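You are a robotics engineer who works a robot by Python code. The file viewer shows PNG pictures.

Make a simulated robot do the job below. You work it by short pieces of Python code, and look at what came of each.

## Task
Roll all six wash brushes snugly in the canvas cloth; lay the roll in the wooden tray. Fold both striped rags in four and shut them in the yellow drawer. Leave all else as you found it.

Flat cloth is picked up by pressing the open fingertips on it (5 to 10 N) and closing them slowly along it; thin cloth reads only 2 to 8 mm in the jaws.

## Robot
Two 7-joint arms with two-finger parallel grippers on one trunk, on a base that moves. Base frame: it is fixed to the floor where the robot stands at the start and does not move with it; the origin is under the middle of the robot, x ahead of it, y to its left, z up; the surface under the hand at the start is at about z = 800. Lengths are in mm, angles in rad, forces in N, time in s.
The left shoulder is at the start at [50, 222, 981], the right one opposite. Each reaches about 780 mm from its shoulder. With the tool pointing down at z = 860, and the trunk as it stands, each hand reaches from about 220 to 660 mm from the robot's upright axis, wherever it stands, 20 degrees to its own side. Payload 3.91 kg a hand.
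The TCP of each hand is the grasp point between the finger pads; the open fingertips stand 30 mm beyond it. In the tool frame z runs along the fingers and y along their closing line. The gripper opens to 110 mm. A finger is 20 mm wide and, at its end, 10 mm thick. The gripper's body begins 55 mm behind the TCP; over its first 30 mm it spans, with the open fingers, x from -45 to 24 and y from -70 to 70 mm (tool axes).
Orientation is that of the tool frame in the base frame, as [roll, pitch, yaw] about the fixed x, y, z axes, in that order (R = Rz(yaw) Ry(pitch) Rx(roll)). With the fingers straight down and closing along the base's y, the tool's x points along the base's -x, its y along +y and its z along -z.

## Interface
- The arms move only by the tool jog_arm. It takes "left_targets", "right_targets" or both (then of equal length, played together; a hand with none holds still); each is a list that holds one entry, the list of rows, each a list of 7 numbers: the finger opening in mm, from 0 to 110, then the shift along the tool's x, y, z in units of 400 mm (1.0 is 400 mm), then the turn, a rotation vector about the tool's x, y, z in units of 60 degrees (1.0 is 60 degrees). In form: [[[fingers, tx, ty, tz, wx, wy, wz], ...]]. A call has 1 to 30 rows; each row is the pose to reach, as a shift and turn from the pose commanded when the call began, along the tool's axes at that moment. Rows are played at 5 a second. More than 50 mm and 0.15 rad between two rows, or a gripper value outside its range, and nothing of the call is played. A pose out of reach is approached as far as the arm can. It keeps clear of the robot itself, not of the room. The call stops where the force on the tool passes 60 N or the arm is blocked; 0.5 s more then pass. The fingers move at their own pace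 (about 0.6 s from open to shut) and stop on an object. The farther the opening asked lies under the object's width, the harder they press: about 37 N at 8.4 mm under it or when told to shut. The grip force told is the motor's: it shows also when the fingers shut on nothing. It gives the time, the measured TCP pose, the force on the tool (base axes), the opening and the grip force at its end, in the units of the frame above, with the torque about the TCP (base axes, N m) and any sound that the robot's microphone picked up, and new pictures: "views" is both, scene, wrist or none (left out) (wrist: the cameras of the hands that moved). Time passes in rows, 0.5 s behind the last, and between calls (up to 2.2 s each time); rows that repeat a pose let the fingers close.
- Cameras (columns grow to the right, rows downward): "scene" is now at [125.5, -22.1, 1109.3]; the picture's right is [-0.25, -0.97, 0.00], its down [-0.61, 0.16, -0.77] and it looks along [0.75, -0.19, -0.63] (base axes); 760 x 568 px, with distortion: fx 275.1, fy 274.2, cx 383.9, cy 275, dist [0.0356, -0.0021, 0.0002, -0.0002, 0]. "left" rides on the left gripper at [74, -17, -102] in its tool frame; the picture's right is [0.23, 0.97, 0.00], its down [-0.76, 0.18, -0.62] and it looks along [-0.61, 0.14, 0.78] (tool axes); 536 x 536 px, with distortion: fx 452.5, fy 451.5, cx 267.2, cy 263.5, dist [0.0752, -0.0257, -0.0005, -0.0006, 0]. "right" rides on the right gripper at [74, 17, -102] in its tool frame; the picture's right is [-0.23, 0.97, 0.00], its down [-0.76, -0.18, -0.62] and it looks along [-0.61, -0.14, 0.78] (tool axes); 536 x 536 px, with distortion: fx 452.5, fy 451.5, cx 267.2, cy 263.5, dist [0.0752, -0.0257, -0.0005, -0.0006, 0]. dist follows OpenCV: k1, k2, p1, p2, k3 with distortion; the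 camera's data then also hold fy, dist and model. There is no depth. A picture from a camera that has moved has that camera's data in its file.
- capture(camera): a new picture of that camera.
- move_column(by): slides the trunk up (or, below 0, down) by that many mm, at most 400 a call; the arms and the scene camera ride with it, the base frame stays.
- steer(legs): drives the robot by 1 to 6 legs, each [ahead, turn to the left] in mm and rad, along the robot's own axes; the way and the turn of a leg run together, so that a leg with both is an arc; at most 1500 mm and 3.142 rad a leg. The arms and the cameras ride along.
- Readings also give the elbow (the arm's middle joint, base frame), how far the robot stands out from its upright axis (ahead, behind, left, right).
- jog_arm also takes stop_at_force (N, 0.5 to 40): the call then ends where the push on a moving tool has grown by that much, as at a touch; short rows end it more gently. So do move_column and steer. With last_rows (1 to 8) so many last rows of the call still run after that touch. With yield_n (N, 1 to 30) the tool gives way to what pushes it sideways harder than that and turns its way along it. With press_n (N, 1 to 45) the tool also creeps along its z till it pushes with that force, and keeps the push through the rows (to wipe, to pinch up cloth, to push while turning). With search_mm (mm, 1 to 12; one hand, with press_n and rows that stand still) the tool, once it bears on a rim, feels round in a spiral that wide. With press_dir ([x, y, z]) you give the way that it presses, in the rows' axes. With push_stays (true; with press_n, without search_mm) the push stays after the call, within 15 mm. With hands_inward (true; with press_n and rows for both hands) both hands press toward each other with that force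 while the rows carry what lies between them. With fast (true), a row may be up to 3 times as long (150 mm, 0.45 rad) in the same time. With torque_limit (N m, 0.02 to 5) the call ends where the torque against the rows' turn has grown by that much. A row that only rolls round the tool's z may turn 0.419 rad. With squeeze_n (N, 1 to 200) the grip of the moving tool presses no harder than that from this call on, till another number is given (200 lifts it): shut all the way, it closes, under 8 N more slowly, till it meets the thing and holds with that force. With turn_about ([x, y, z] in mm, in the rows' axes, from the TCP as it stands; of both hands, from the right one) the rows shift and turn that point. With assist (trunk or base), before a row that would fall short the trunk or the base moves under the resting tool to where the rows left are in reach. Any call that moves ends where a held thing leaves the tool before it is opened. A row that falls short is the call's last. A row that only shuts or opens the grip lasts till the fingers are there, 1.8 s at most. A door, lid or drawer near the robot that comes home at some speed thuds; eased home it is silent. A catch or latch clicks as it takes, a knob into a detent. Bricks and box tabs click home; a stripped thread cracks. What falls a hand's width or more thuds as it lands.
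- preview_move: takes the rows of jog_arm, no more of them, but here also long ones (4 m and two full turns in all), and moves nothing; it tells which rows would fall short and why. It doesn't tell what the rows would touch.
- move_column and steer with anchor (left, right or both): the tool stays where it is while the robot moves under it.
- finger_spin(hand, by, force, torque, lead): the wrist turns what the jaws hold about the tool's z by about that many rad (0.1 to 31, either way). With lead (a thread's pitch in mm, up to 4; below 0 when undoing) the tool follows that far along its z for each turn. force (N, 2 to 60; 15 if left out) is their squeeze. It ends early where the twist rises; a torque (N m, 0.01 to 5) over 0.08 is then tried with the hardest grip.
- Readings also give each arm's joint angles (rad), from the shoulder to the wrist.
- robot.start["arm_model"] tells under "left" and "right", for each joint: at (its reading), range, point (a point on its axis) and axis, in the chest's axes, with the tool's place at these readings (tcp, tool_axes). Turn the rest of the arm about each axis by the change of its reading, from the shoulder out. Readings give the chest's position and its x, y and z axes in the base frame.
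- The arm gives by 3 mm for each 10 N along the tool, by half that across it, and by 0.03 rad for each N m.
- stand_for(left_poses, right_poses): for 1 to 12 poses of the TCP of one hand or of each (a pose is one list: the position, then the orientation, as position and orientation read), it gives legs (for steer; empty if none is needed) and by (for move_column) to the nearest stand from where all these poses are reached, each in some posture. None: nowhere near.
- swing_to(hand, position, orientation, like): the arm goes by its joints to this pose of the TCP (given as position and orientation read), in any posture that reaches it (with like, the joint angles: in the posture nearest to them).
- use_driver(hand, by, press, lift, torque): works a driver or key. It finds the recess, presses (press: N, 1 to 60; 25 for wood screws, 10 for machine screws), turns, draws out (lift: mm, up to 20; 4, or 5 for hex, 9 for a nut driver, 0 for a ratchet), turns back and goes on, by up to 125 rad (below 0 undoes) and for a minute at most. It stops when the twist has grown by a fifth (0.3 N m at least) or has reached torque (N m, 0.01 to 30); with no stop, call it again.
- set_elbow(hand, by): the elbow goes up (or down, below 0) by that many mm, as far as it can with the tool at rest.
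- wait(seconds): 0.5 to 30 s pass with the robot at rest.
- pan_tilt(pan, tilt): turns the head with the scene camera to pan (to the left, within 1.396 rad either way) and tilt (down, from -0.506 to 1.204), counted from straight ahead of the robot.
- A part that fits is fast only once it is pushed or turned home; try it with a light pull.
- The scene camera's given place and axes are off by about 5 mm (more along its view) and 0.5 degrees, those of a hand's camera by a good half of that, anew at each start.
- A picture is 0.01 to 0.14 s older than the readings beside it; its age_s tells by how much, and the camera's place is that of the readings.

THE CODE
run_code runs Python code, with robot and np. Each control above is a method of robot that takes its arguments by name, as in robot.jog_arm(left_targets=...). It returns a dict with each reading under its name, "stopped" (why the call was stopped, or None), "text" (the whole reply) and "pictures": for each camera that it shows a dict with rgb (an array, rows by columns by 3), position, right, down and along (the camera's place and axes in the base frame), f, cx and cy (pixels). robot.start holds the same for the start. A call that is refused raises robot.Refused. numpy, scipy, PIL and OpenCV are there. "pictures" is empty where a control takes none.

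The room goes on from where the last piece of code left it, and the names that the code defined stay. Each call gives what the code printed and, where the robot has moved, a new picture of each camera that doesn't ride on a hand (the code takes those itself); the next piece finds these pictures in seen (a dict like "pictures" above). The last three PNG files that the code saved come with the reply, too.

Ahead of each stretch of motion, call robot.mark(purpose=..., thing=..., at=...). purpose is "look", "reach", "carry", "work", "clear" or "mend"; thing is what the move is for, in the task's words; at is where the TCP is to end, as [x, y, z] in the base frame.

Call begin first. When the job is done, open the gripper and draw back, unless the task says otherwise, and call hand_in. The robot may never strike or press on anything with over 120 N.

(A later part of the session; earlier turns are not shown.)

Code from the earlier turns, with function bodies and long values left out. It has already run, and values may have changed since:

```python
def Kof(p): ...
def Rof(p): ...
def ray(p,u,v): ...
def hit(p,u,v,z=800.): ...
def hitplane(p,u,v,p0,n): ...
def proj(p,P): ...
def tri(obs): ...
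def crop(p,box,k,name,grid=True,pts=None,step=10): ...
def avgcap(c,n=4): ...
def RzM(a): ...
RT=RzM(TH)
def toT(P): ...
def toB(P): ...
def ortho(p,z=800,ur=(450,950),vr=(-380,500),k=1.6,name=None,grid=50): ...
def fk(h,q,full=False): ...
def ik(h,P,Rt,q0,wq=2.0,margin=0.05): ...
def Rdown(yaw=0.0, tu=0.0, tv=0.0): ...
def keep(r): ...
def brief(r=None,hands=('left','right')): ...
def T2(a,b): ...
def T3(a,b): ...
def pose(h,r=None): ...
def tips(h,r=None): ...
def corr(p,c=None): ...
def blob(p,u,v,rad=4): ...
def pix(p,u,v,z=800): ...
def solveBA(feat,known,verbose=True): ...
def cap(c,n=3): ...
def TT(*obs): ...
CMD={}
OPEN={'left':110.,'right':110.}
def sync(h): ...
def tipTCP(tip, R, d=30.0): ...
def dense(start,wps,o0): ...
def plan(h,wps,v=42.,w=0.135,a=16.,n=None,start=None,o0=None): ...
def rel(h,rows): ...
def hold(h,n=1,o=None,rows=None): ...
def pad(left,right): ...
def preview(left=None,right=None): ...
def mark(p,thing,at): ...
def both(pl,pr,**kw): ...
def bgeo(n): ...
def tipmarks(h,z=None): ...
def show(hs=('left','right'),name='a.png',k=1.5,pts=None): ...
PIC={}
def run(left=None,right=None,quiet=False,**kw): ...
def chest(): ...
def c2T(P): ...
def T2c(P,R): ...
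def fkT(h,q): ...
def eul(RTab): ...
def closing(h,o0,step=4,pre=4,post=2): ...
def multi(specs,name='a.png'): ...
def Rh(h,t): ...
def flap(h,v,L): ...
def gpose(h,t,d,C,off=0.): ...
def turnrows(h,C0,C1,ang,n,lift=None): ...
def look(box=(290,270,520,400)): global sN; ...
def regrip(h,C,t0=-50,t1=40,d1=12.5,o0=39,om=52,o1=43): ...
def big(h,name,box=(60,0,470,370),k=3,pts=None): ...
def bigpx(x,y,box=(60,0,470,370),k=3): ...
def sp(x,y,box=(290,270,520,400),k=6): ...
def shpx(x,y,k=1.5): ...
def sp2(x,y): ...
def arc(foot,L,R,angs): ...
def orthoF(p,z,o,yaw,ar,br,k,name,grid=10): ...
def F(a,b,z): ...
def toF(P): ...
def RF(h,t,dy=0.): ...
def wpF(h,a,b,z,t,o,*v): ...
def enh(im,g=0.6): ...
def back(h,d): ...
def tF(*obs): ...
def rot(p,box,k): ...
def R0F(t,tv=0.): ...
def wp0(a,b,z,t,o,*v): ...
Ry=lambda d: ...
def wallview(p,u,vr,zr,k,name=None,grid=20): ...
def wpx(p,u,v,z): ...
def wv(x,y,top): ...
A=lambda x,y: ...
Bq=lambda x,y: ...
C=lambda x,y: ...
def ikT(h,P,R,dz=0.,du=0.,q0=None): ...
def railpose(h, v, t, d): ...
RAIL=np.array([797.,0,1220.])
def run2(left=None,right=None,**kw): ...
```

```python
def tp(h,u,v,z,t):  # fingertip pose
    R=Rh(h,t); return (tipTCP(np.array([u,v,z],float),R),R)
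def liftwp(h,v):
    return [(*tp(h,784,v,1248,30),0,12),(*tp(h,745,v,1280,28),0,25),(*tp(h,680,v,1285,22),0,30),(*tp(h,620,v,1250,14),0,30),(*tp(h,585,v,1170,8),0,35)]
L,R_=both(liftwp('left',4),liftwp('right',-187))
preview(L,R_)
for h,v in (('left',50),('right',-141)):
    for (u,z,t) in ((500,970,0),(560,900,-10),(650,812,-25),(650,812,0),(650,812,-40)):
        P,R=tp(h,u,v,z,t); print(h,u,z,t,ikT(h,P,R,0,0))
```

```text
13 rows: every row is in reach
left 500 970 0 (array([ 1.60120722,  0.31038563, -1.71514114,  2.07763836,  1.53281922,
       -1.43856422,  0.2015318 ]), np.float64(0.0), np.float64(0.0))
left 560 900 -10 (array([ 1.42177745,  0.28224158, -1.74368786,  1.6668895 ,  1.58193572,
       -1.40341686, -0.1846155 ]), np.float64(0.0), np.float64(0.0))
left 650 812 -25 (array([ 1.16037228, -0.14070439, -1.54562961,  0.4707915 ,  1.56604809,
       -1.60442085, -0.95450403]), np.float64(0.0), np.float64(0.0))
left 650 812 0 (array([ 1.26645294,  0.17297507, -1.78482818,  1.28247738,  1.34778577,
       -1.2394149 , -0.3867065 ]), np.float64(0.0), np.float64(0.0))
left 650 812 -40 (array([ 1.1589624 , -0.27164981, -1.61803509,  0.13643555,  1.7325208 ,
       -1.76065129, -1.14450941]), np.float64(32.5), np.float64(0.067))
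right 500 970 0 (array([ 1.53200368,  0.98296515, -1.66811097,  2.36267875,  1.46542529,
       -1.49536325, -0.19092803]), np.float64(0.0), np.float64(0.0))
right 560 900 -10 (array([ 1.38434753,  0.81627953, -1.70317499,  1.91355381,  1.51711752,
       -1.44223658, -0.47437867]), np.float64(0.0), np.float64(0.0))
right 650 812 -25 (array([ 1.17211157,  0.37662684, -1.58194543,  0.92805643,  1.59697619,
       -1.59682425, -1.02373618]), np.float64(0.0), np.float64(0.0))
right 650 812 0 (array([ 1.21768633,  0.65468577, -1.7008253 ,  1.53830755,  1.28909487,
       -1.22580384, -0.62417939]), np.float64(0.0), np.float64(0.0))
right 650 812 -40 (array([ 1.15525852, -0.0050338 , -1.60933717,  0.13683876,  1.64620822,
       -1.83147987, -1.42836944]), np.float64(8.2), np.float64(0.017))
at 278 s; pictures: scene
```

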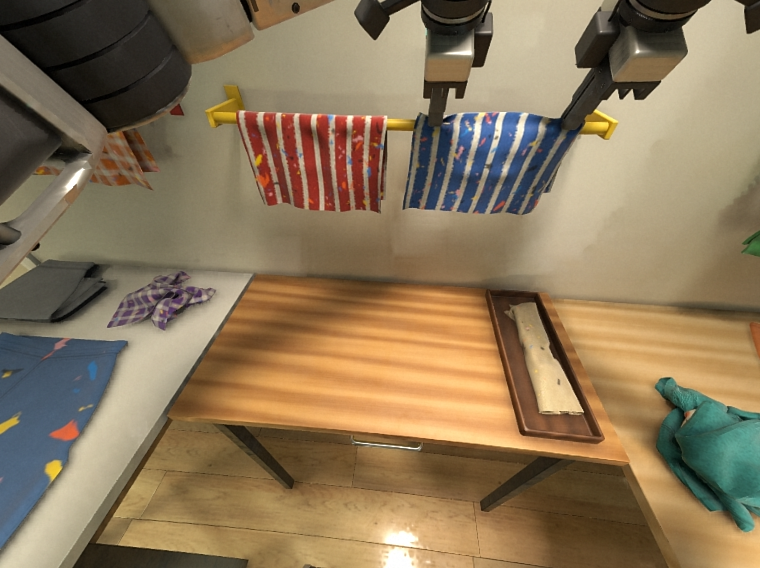

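```python
def liftwp(h,v,v2):
    return [(*tp(h,784,v,1248,30),0,10),(*tp(h,745,v,1280,28),0,20),(*tp(h,680,v,1285,22),0,24),(*tp(h,620,v+(v2-v)*.2,1250,14),0,24),(*tp(h,570,v+(v2-v)*.5,1170,8),0,30),(*tp(h,530,v2,1010,0),0,30)]
L,R_=both(liftwp('left',4,44),liftwp('right',-187,-147))
preview(L,R_)
mark('carry','blue striped rag',L[-1][0])
r=run(left=L,right=R_)
look((330,200,700,480))
```

```text
21 rows: every row is in reach
t 282.1 stopped None base [205.0, -13.5, -0.263] chest z 1221.9 {}
  left T [ 531.3   45.3 1037.1] w 2.5 gf 5.5 F [ 2.  -2.5  1.8] q [ 1.71  0.3  -1.68  1.97  1.66 -1.46  0.09]
  right T [ 530.2 -146.6 1039. ] w 1.9 gf 37.4 F [-1.5  0.6  1.1] q [ 1.78  0.96 -1.77  2.26  1.65 -1.47 -0.29]
at 283 s; pictures: scene, a.png
```

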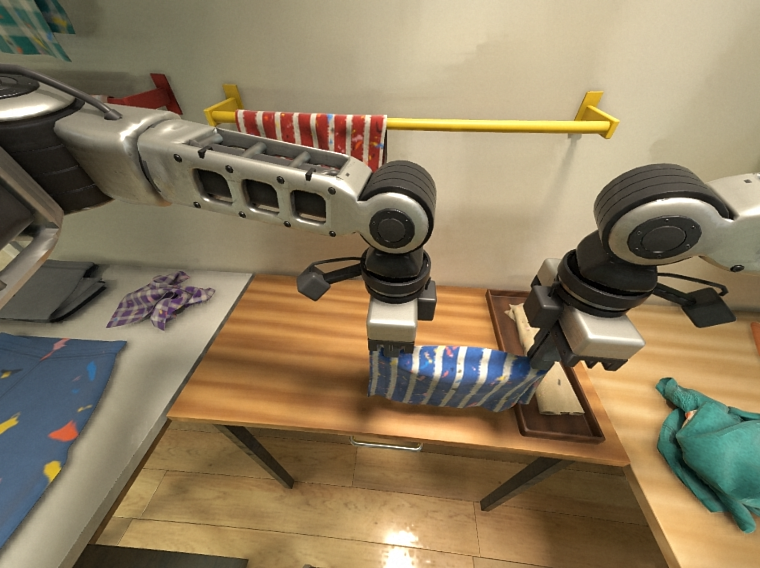

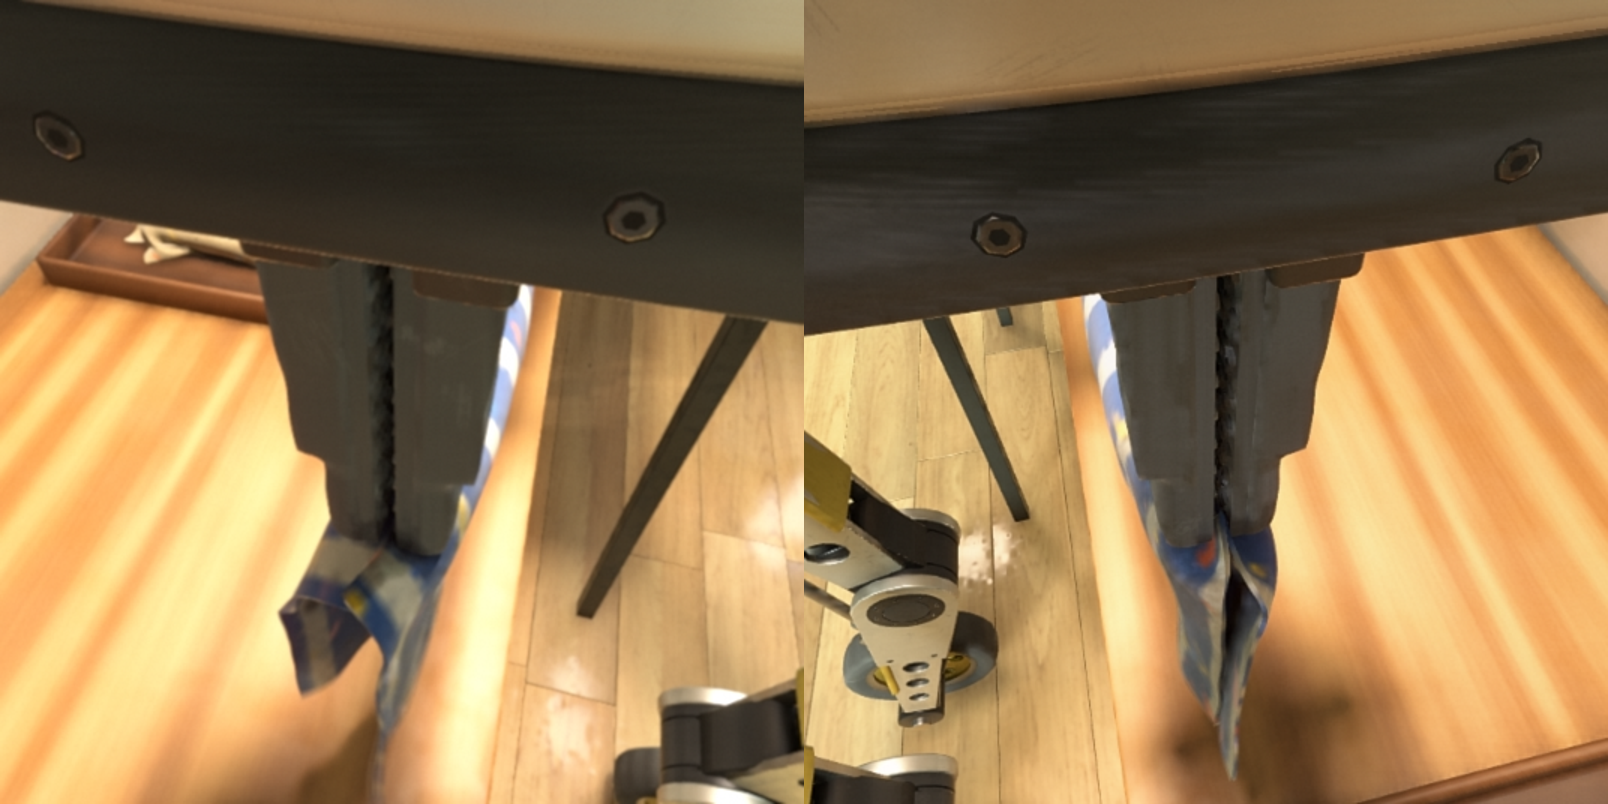

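```python
sN=cap('scene'); crop(sN,(350,320,570,430),8,'b.png')
show()
print(toT(sN['position']))
w=wallview(sN,525,(-220,120),(800,1040),4,'c.png')
```

```text
[ 325.29638173   39.2409375  1344.3261207 ]
at 283 s; pictures: b.png, a.png, c.png
```

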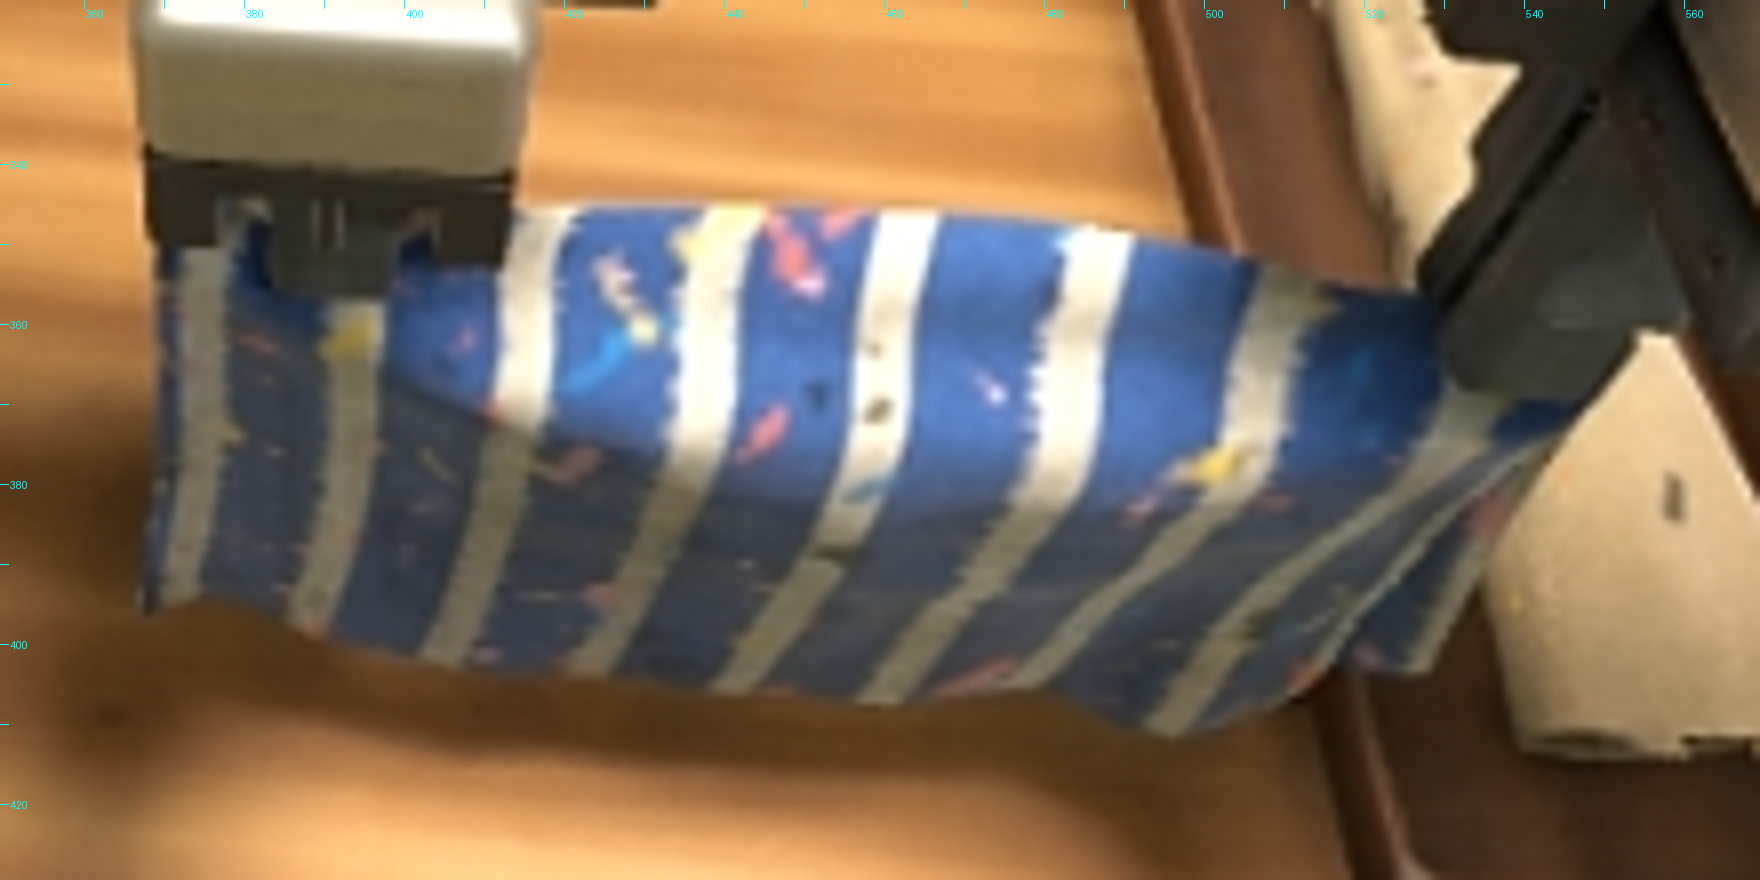

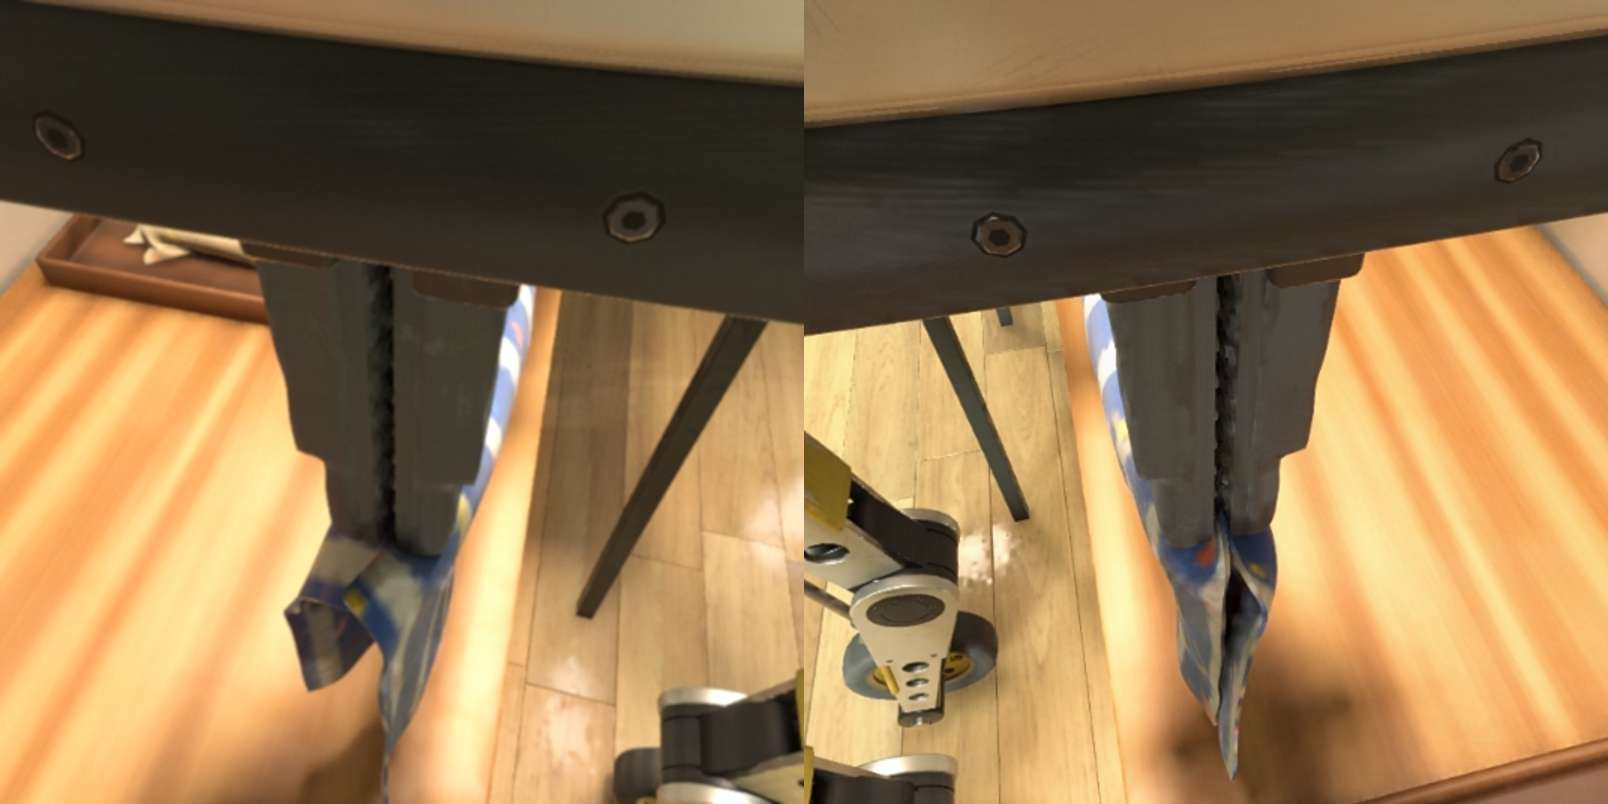

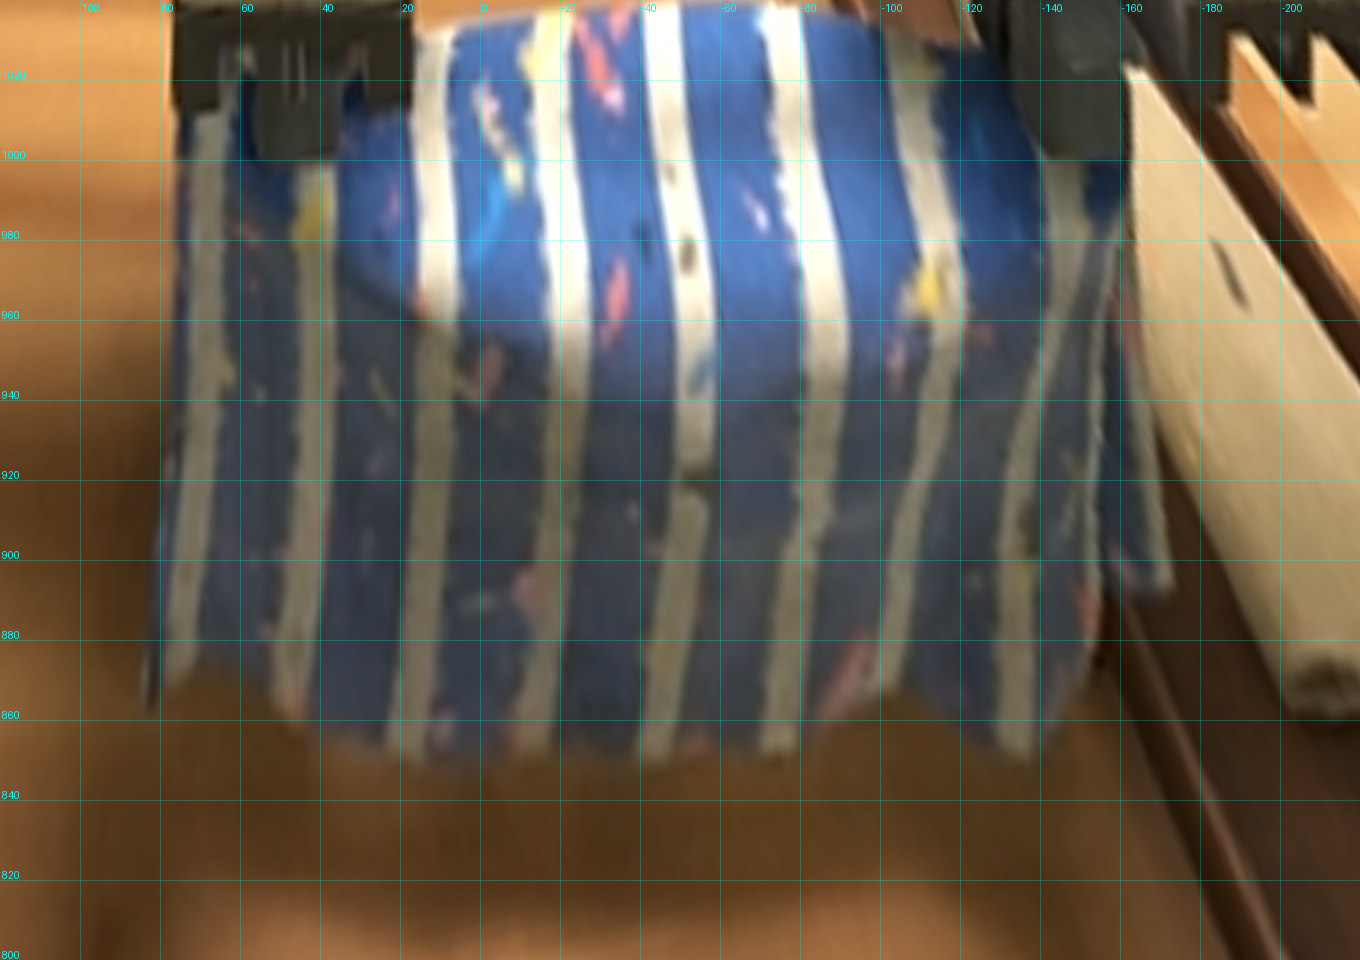

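```python
def wr(x,y):
    o=shpx(x,y); return o
print(wr(1215,722)[1:] if isinstance(wr(1215,722),tuple) else wr(1215,722))
```

```text
(53.833333333333314,)
at 283 s; pictures: none, as the robot has not moved
```

```python
print('RF',TT((sN,515.5,402),(PIC['right'],*shpx(1215-804,722))))
print('RB',TT((sN,528,403.5),(PIC['right'],*shpx(1233-804,780))))
print('LF',TT((sN,367.5,396),(PIC['left'],*shpx(384,803))))
# left back corner: ray only
p=PIC['left']
for z in (850,860,870,880): print(z,toT(hit(p,*shpx(310,690),z)).round(1))
print(CMD['left'][0],CMD['right'][0])
```

```text
RF (array([ 528.8, -159.1,  884.2]), array([1.1, 1.1]))
RB (array([ 529.5, -178.1,  884. ]), array([0., 0.]))
LF (array([526.9,  80.9, 863.7]), array([2.8, 2.8]))
850 [567.4  46.2 850. ]
860 [565.5  48.7 860. ]
870 [563.6  51.2 870. ]
880 [561.8  53.7 880. ]
[ 530.   44. 1040.] [ 530. -147. 1040.]
at 283 s; pictures: none, as the robot has not moved
```

```python
def drape(h,v,u0=497,tend=-20):
    return [(*tp(h,u0+3,v,972,0),0,25),(*tp(h,u0+8,v,950,-2),0,18),(*tp(h,u0+36,v,928,-6),0,18),(*tp(h,u0+70,v,900,-10),0,18),(*tp(h,u0+106,v,862,-15),0,18),(*tp(h,u0+136,v,828,tend+1),0,15),(*tp(h,u0+154,v,815,tend),0,10)]
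L,R_=both(drape('left',48),drape('right',-145))
preview(L,R_)
mark('work','blue striped rag',L[-1][0])
r=run(left=L,right=R_)
look((330,280,560,460))
```

```text
18 rows: every row is in reach
t 287.1 stopped None base [205.0, -13.5, -0.263] chest z 1222.2 {}
  left T [660.5  50.7 840.6] w 2.5 gf 4.6 F [-0.3 -2.1  1.3] q [ 1.25 -0.03 -1.78  0.74  1.74 -1.46 -0.8 ]
  right T [ 659.  -144.3  840.7] w 1.9 gf 37.3 F [-1.3  1.8  0.5] q [ 1.31  0.45 -1.84  1.1   1.76 -1.4  -0.95]
at 287 s; pictures: scene, a.png, b.png
```

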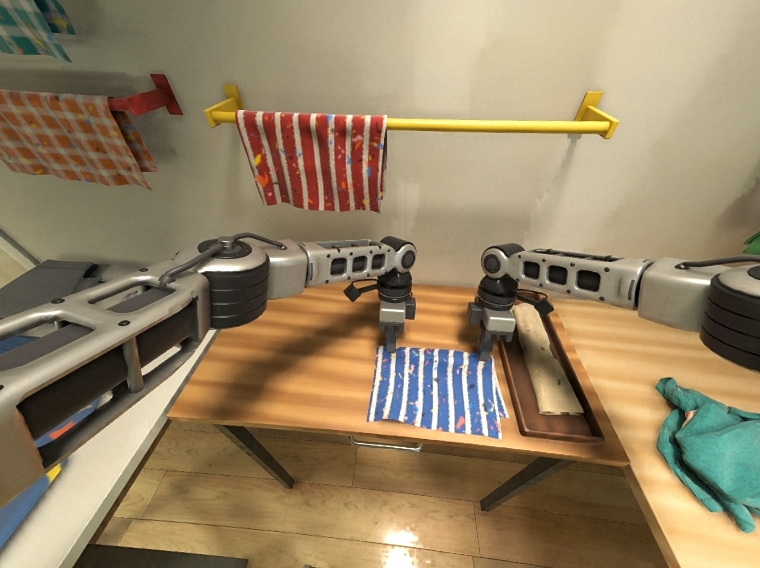

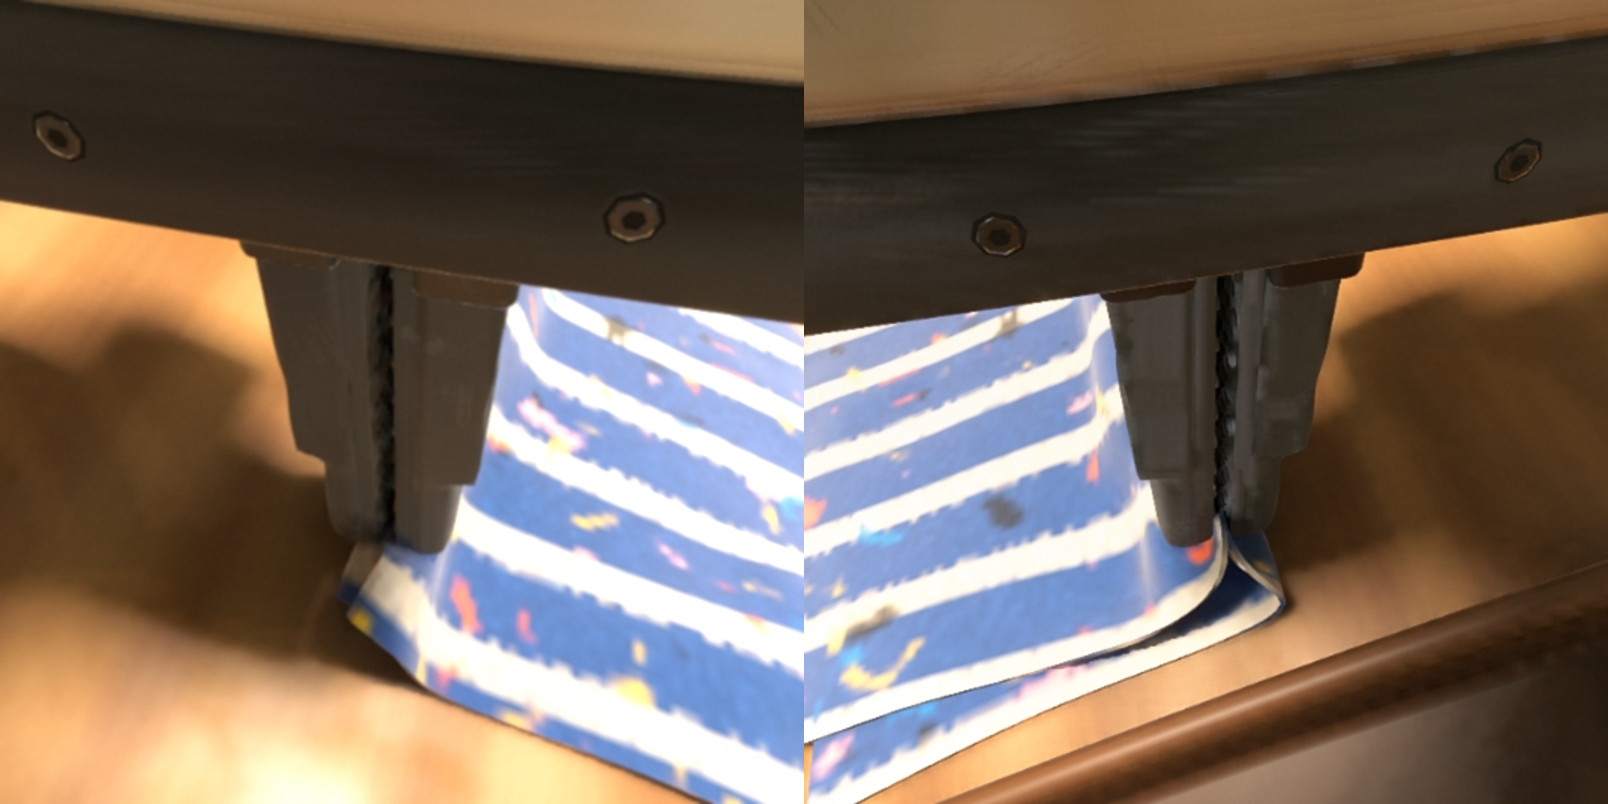

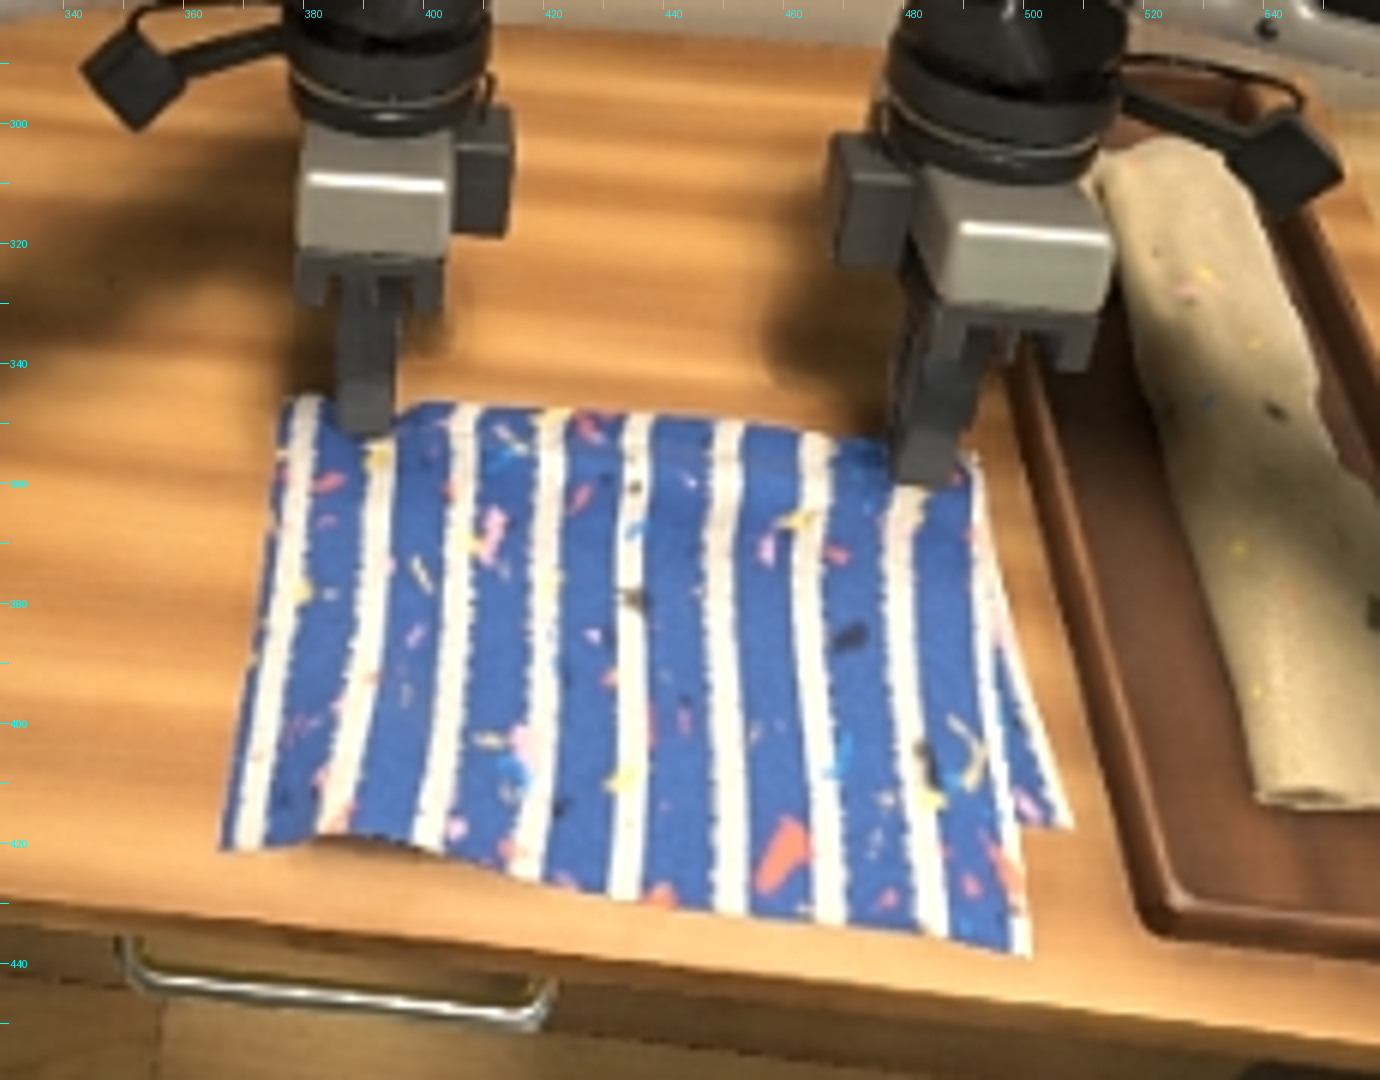

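```python
o=ortho(sN,802,(470,700),(-200,120),4,'c.png',20)
```

```text
at 287 s; pictures: c.png
```

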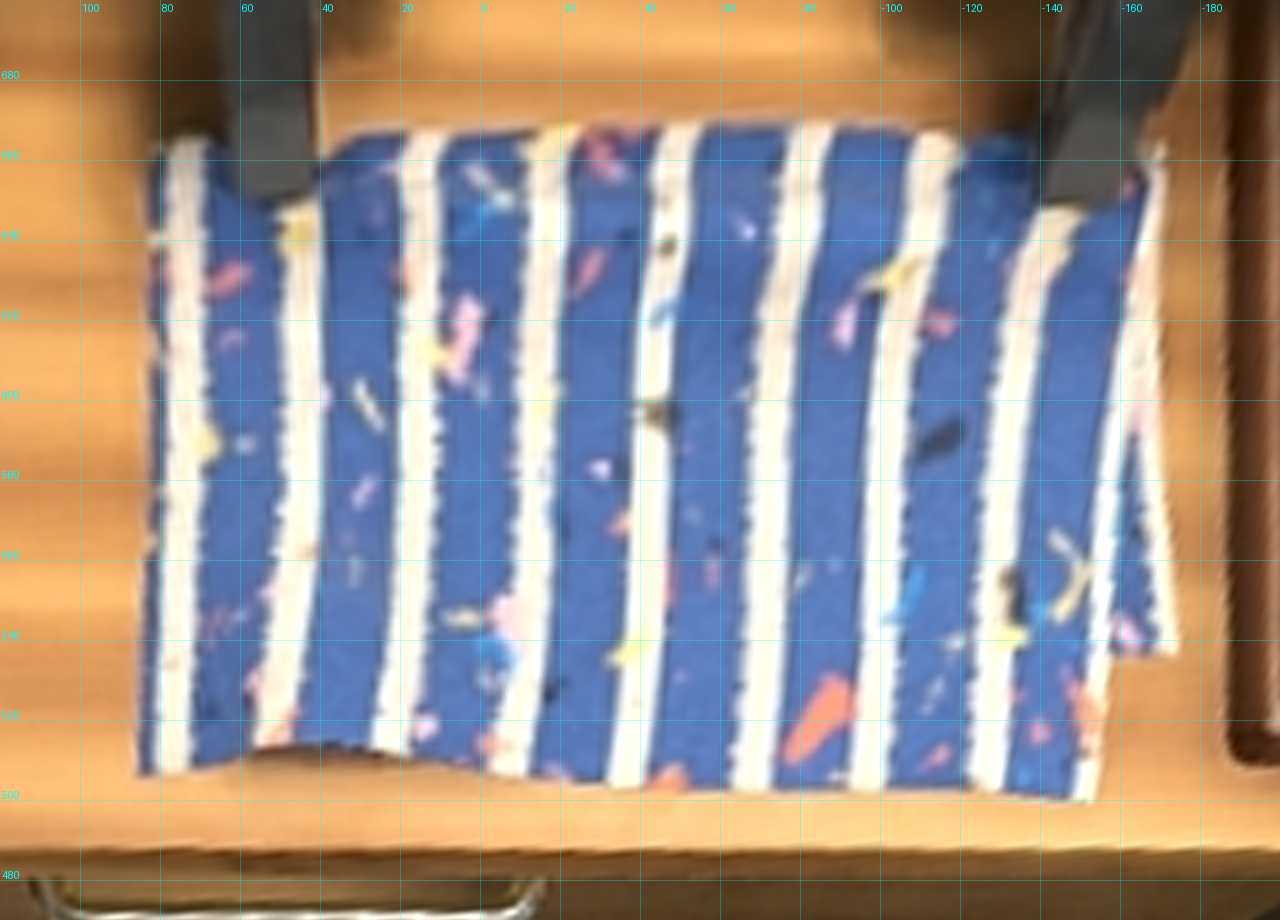

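```python
def fpose(h,near,far,z):   # fingertip centres on the table -> TCP pose and opening
    near=np.array(near,float); far=np.array(far,float); d=far-near; a=np.arctan2(d[1],d[0])
    R=Rdown((np.pi/2 if h=='right' else -np.pi/2)+a); c=(near+far)/2
    return np.array([c[0],c[1],z]),R,float(np.linalg.norm(d)-10)
P,R,o=fpose('right',(548,-169),(626,-159),858)
P0,R0=CMD['right']
rows=hold('right',1,10)+hold('right',1,22)+plan('right',[(P0+[6,0,22],R0,22,12),(P0+[-25,-6,36],Rh('right',-12),45,20),(P,R,o,20)],o0=22)
preview(right=rows)
mark('mend','blue striped rag',P)
r=run(right=rows)
look((330,280,560,460)); o=ortho(PIC['right'],802,(490,690),(-200,-80),5,'c.png',10)
```

```text
12 rows: every row is in reach
t 290.6 stopped None base [205.0, -13.5, -0.263] chest z 1222.0 {}
  right T [ 584.9 -164.3  856.6] w 69.1 gf 0.2 F [-2.2 -1.4  0.6] q [ 1.4   0.82 -1.96  1.86  1.3  -1.12 -0.58]
at 291 s; pictures: scene, a.png, b.png, c.png
```

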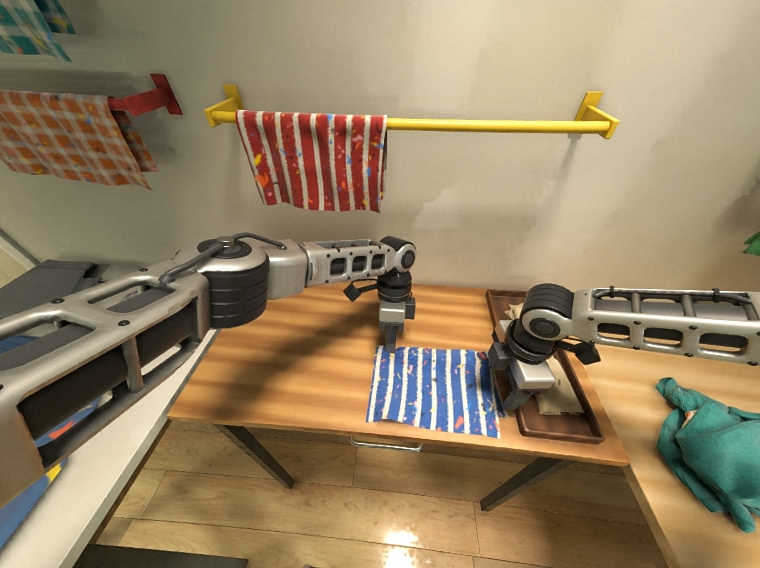

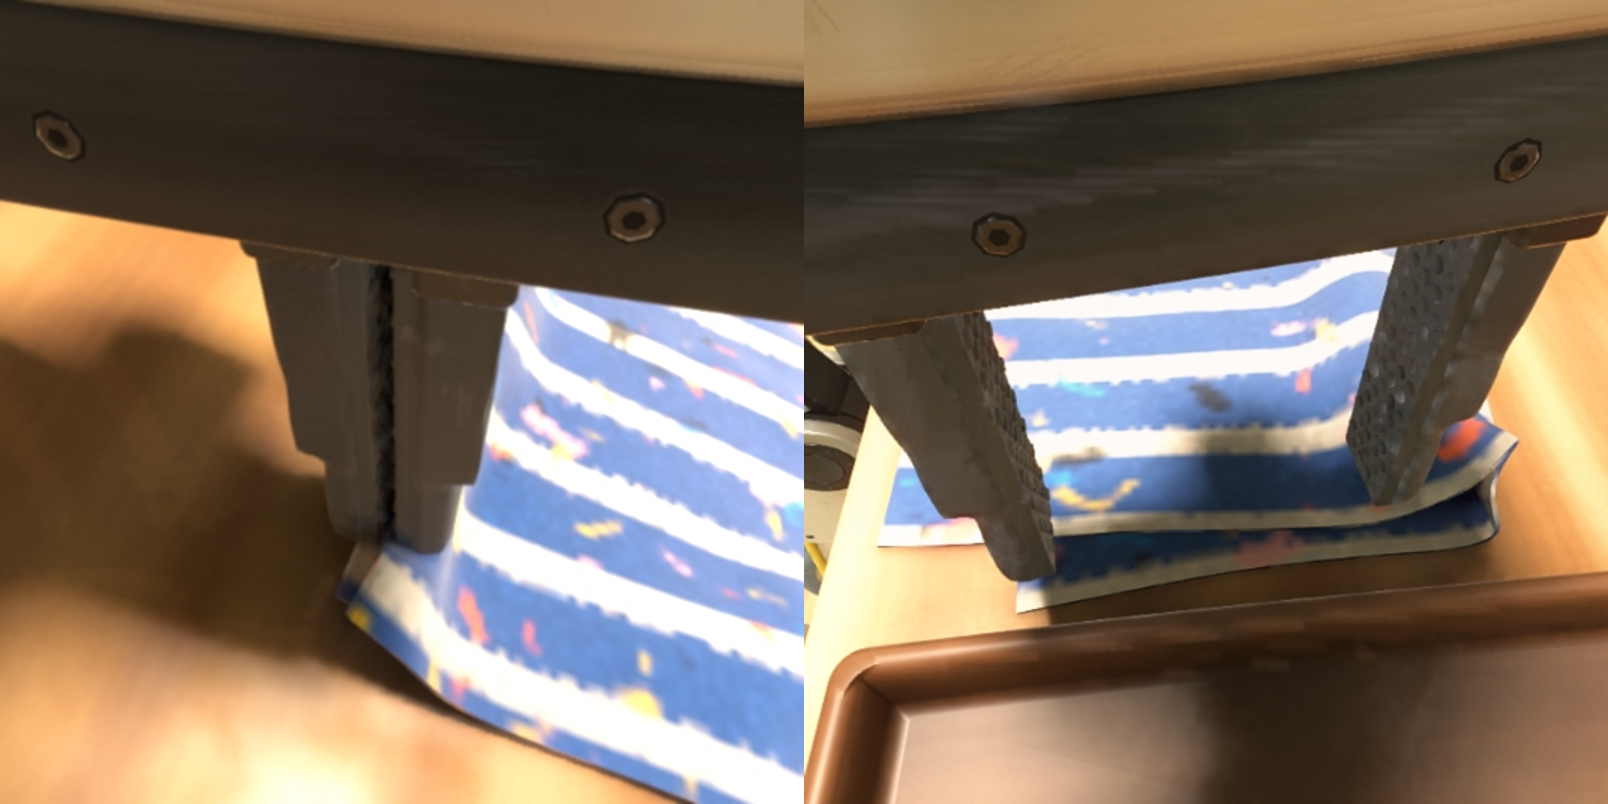

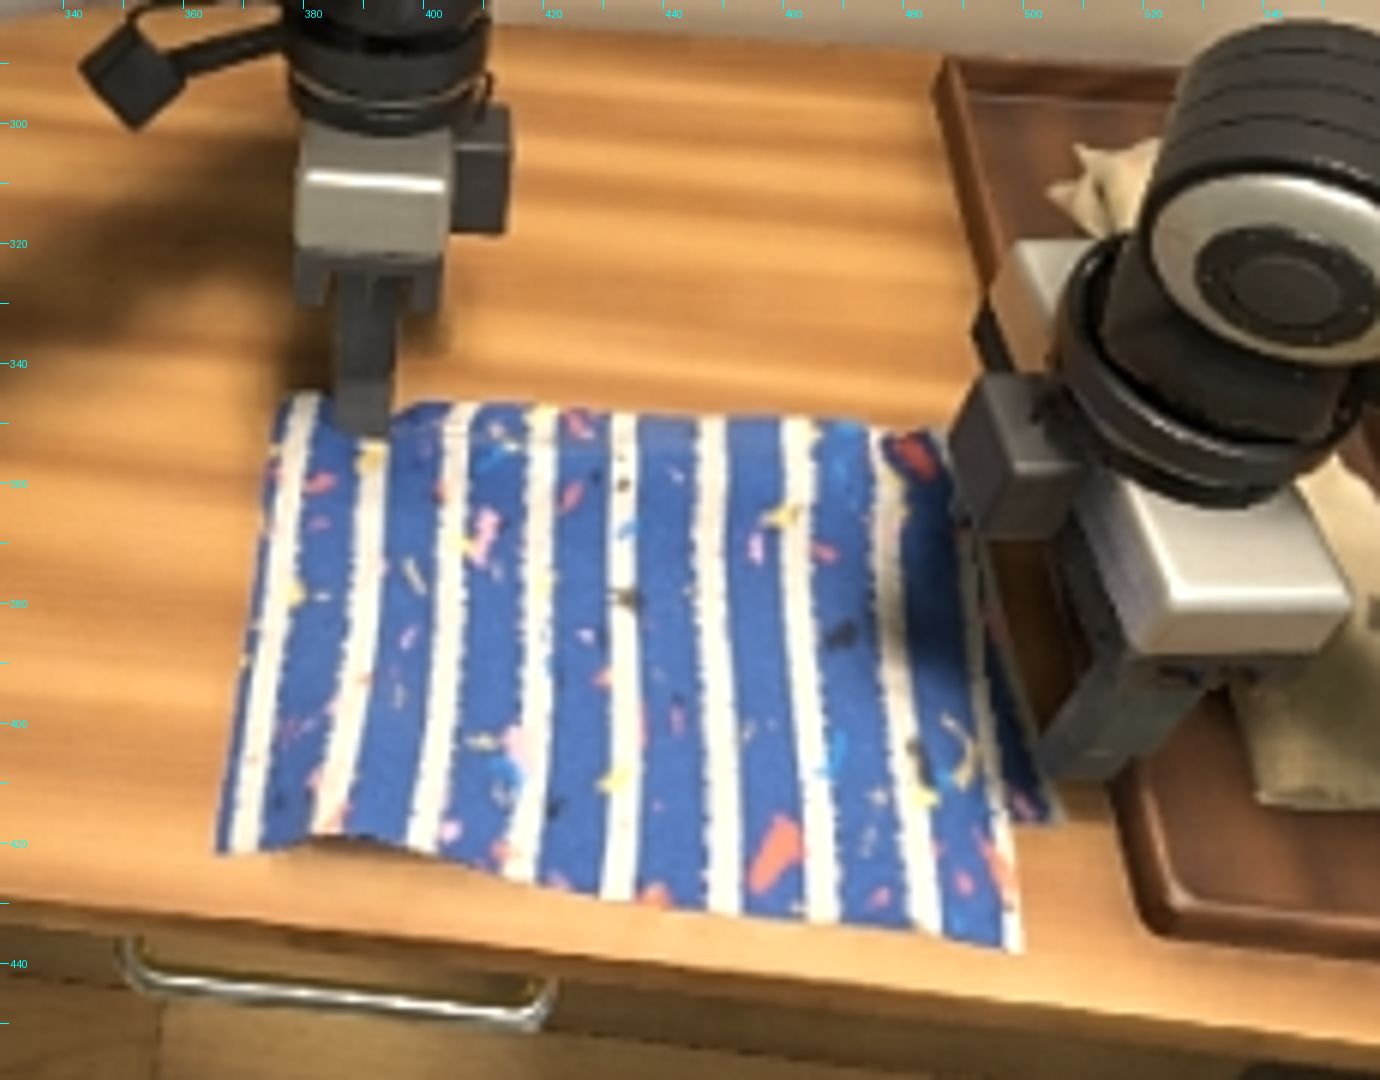

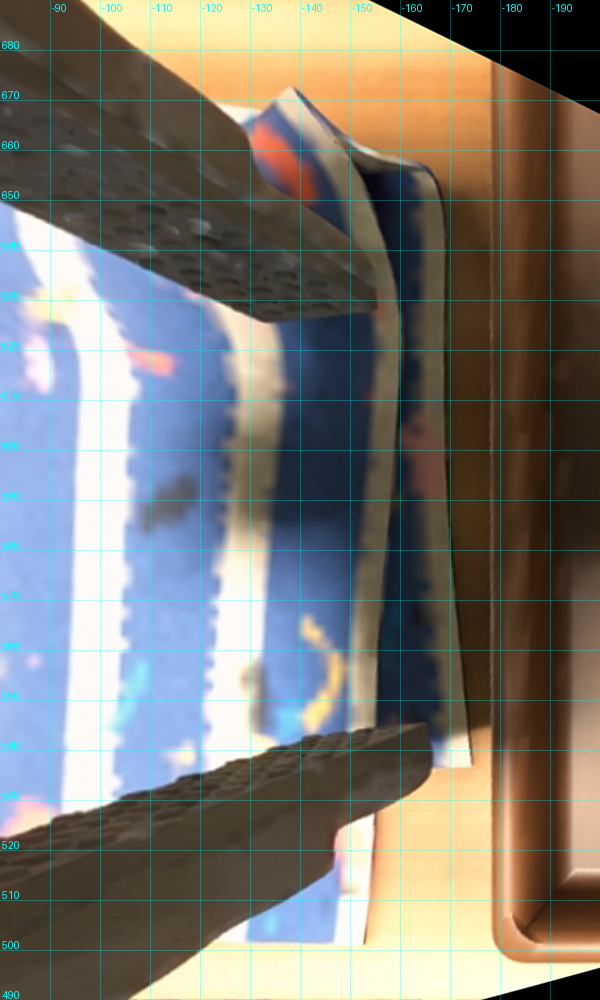

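```python
P,R,o=fpose('right',(549,-168),(626,-152),834)
rows=plan('right',[(P,R,o,12)])
mark('mend','blue striped rag',P)
r=run(right=rows)
n=10; rows=[(P,R,o)]*4
for i in range(1,n+1):
    f=i/n; rows.append(fpose('right',(549-19*f,-168+2*f),(626+19*f,-152+1*f),834))
rows+=rows[-1:]
r=run(right=rows,press_n=5)
look((330,280,560,460)); o=ortho(PIC['right'],802,(490,690),(-200,-80),5,'c.png',10)
```

```text
t 291.7 stopped None base [205.0, -13.5, -0.263] chest z 1221.5 {}
  right T [ 585.8 -159.6  832.9] w 68.8 gf 0.1 F [-1.9 -1.   3.2] q [ 1.37  0.77 -2.    1.8   1.28 -1.06 -0.64]
  resync right 2.4 0.003
t 294.8 stopped None base [205.0, -13.5, -0.263] chest z 1221.4 {}
  right T [ 586.1 -157.8  832.2] w 105.7 gf 0.0 F [-2.1 -0.3  4.4] q [ 1.36  0.77 -1.99  1.81  1.26 -1.07 -0.56]
at 295 s; pictures: scene, a.png, b.png, c.png
```

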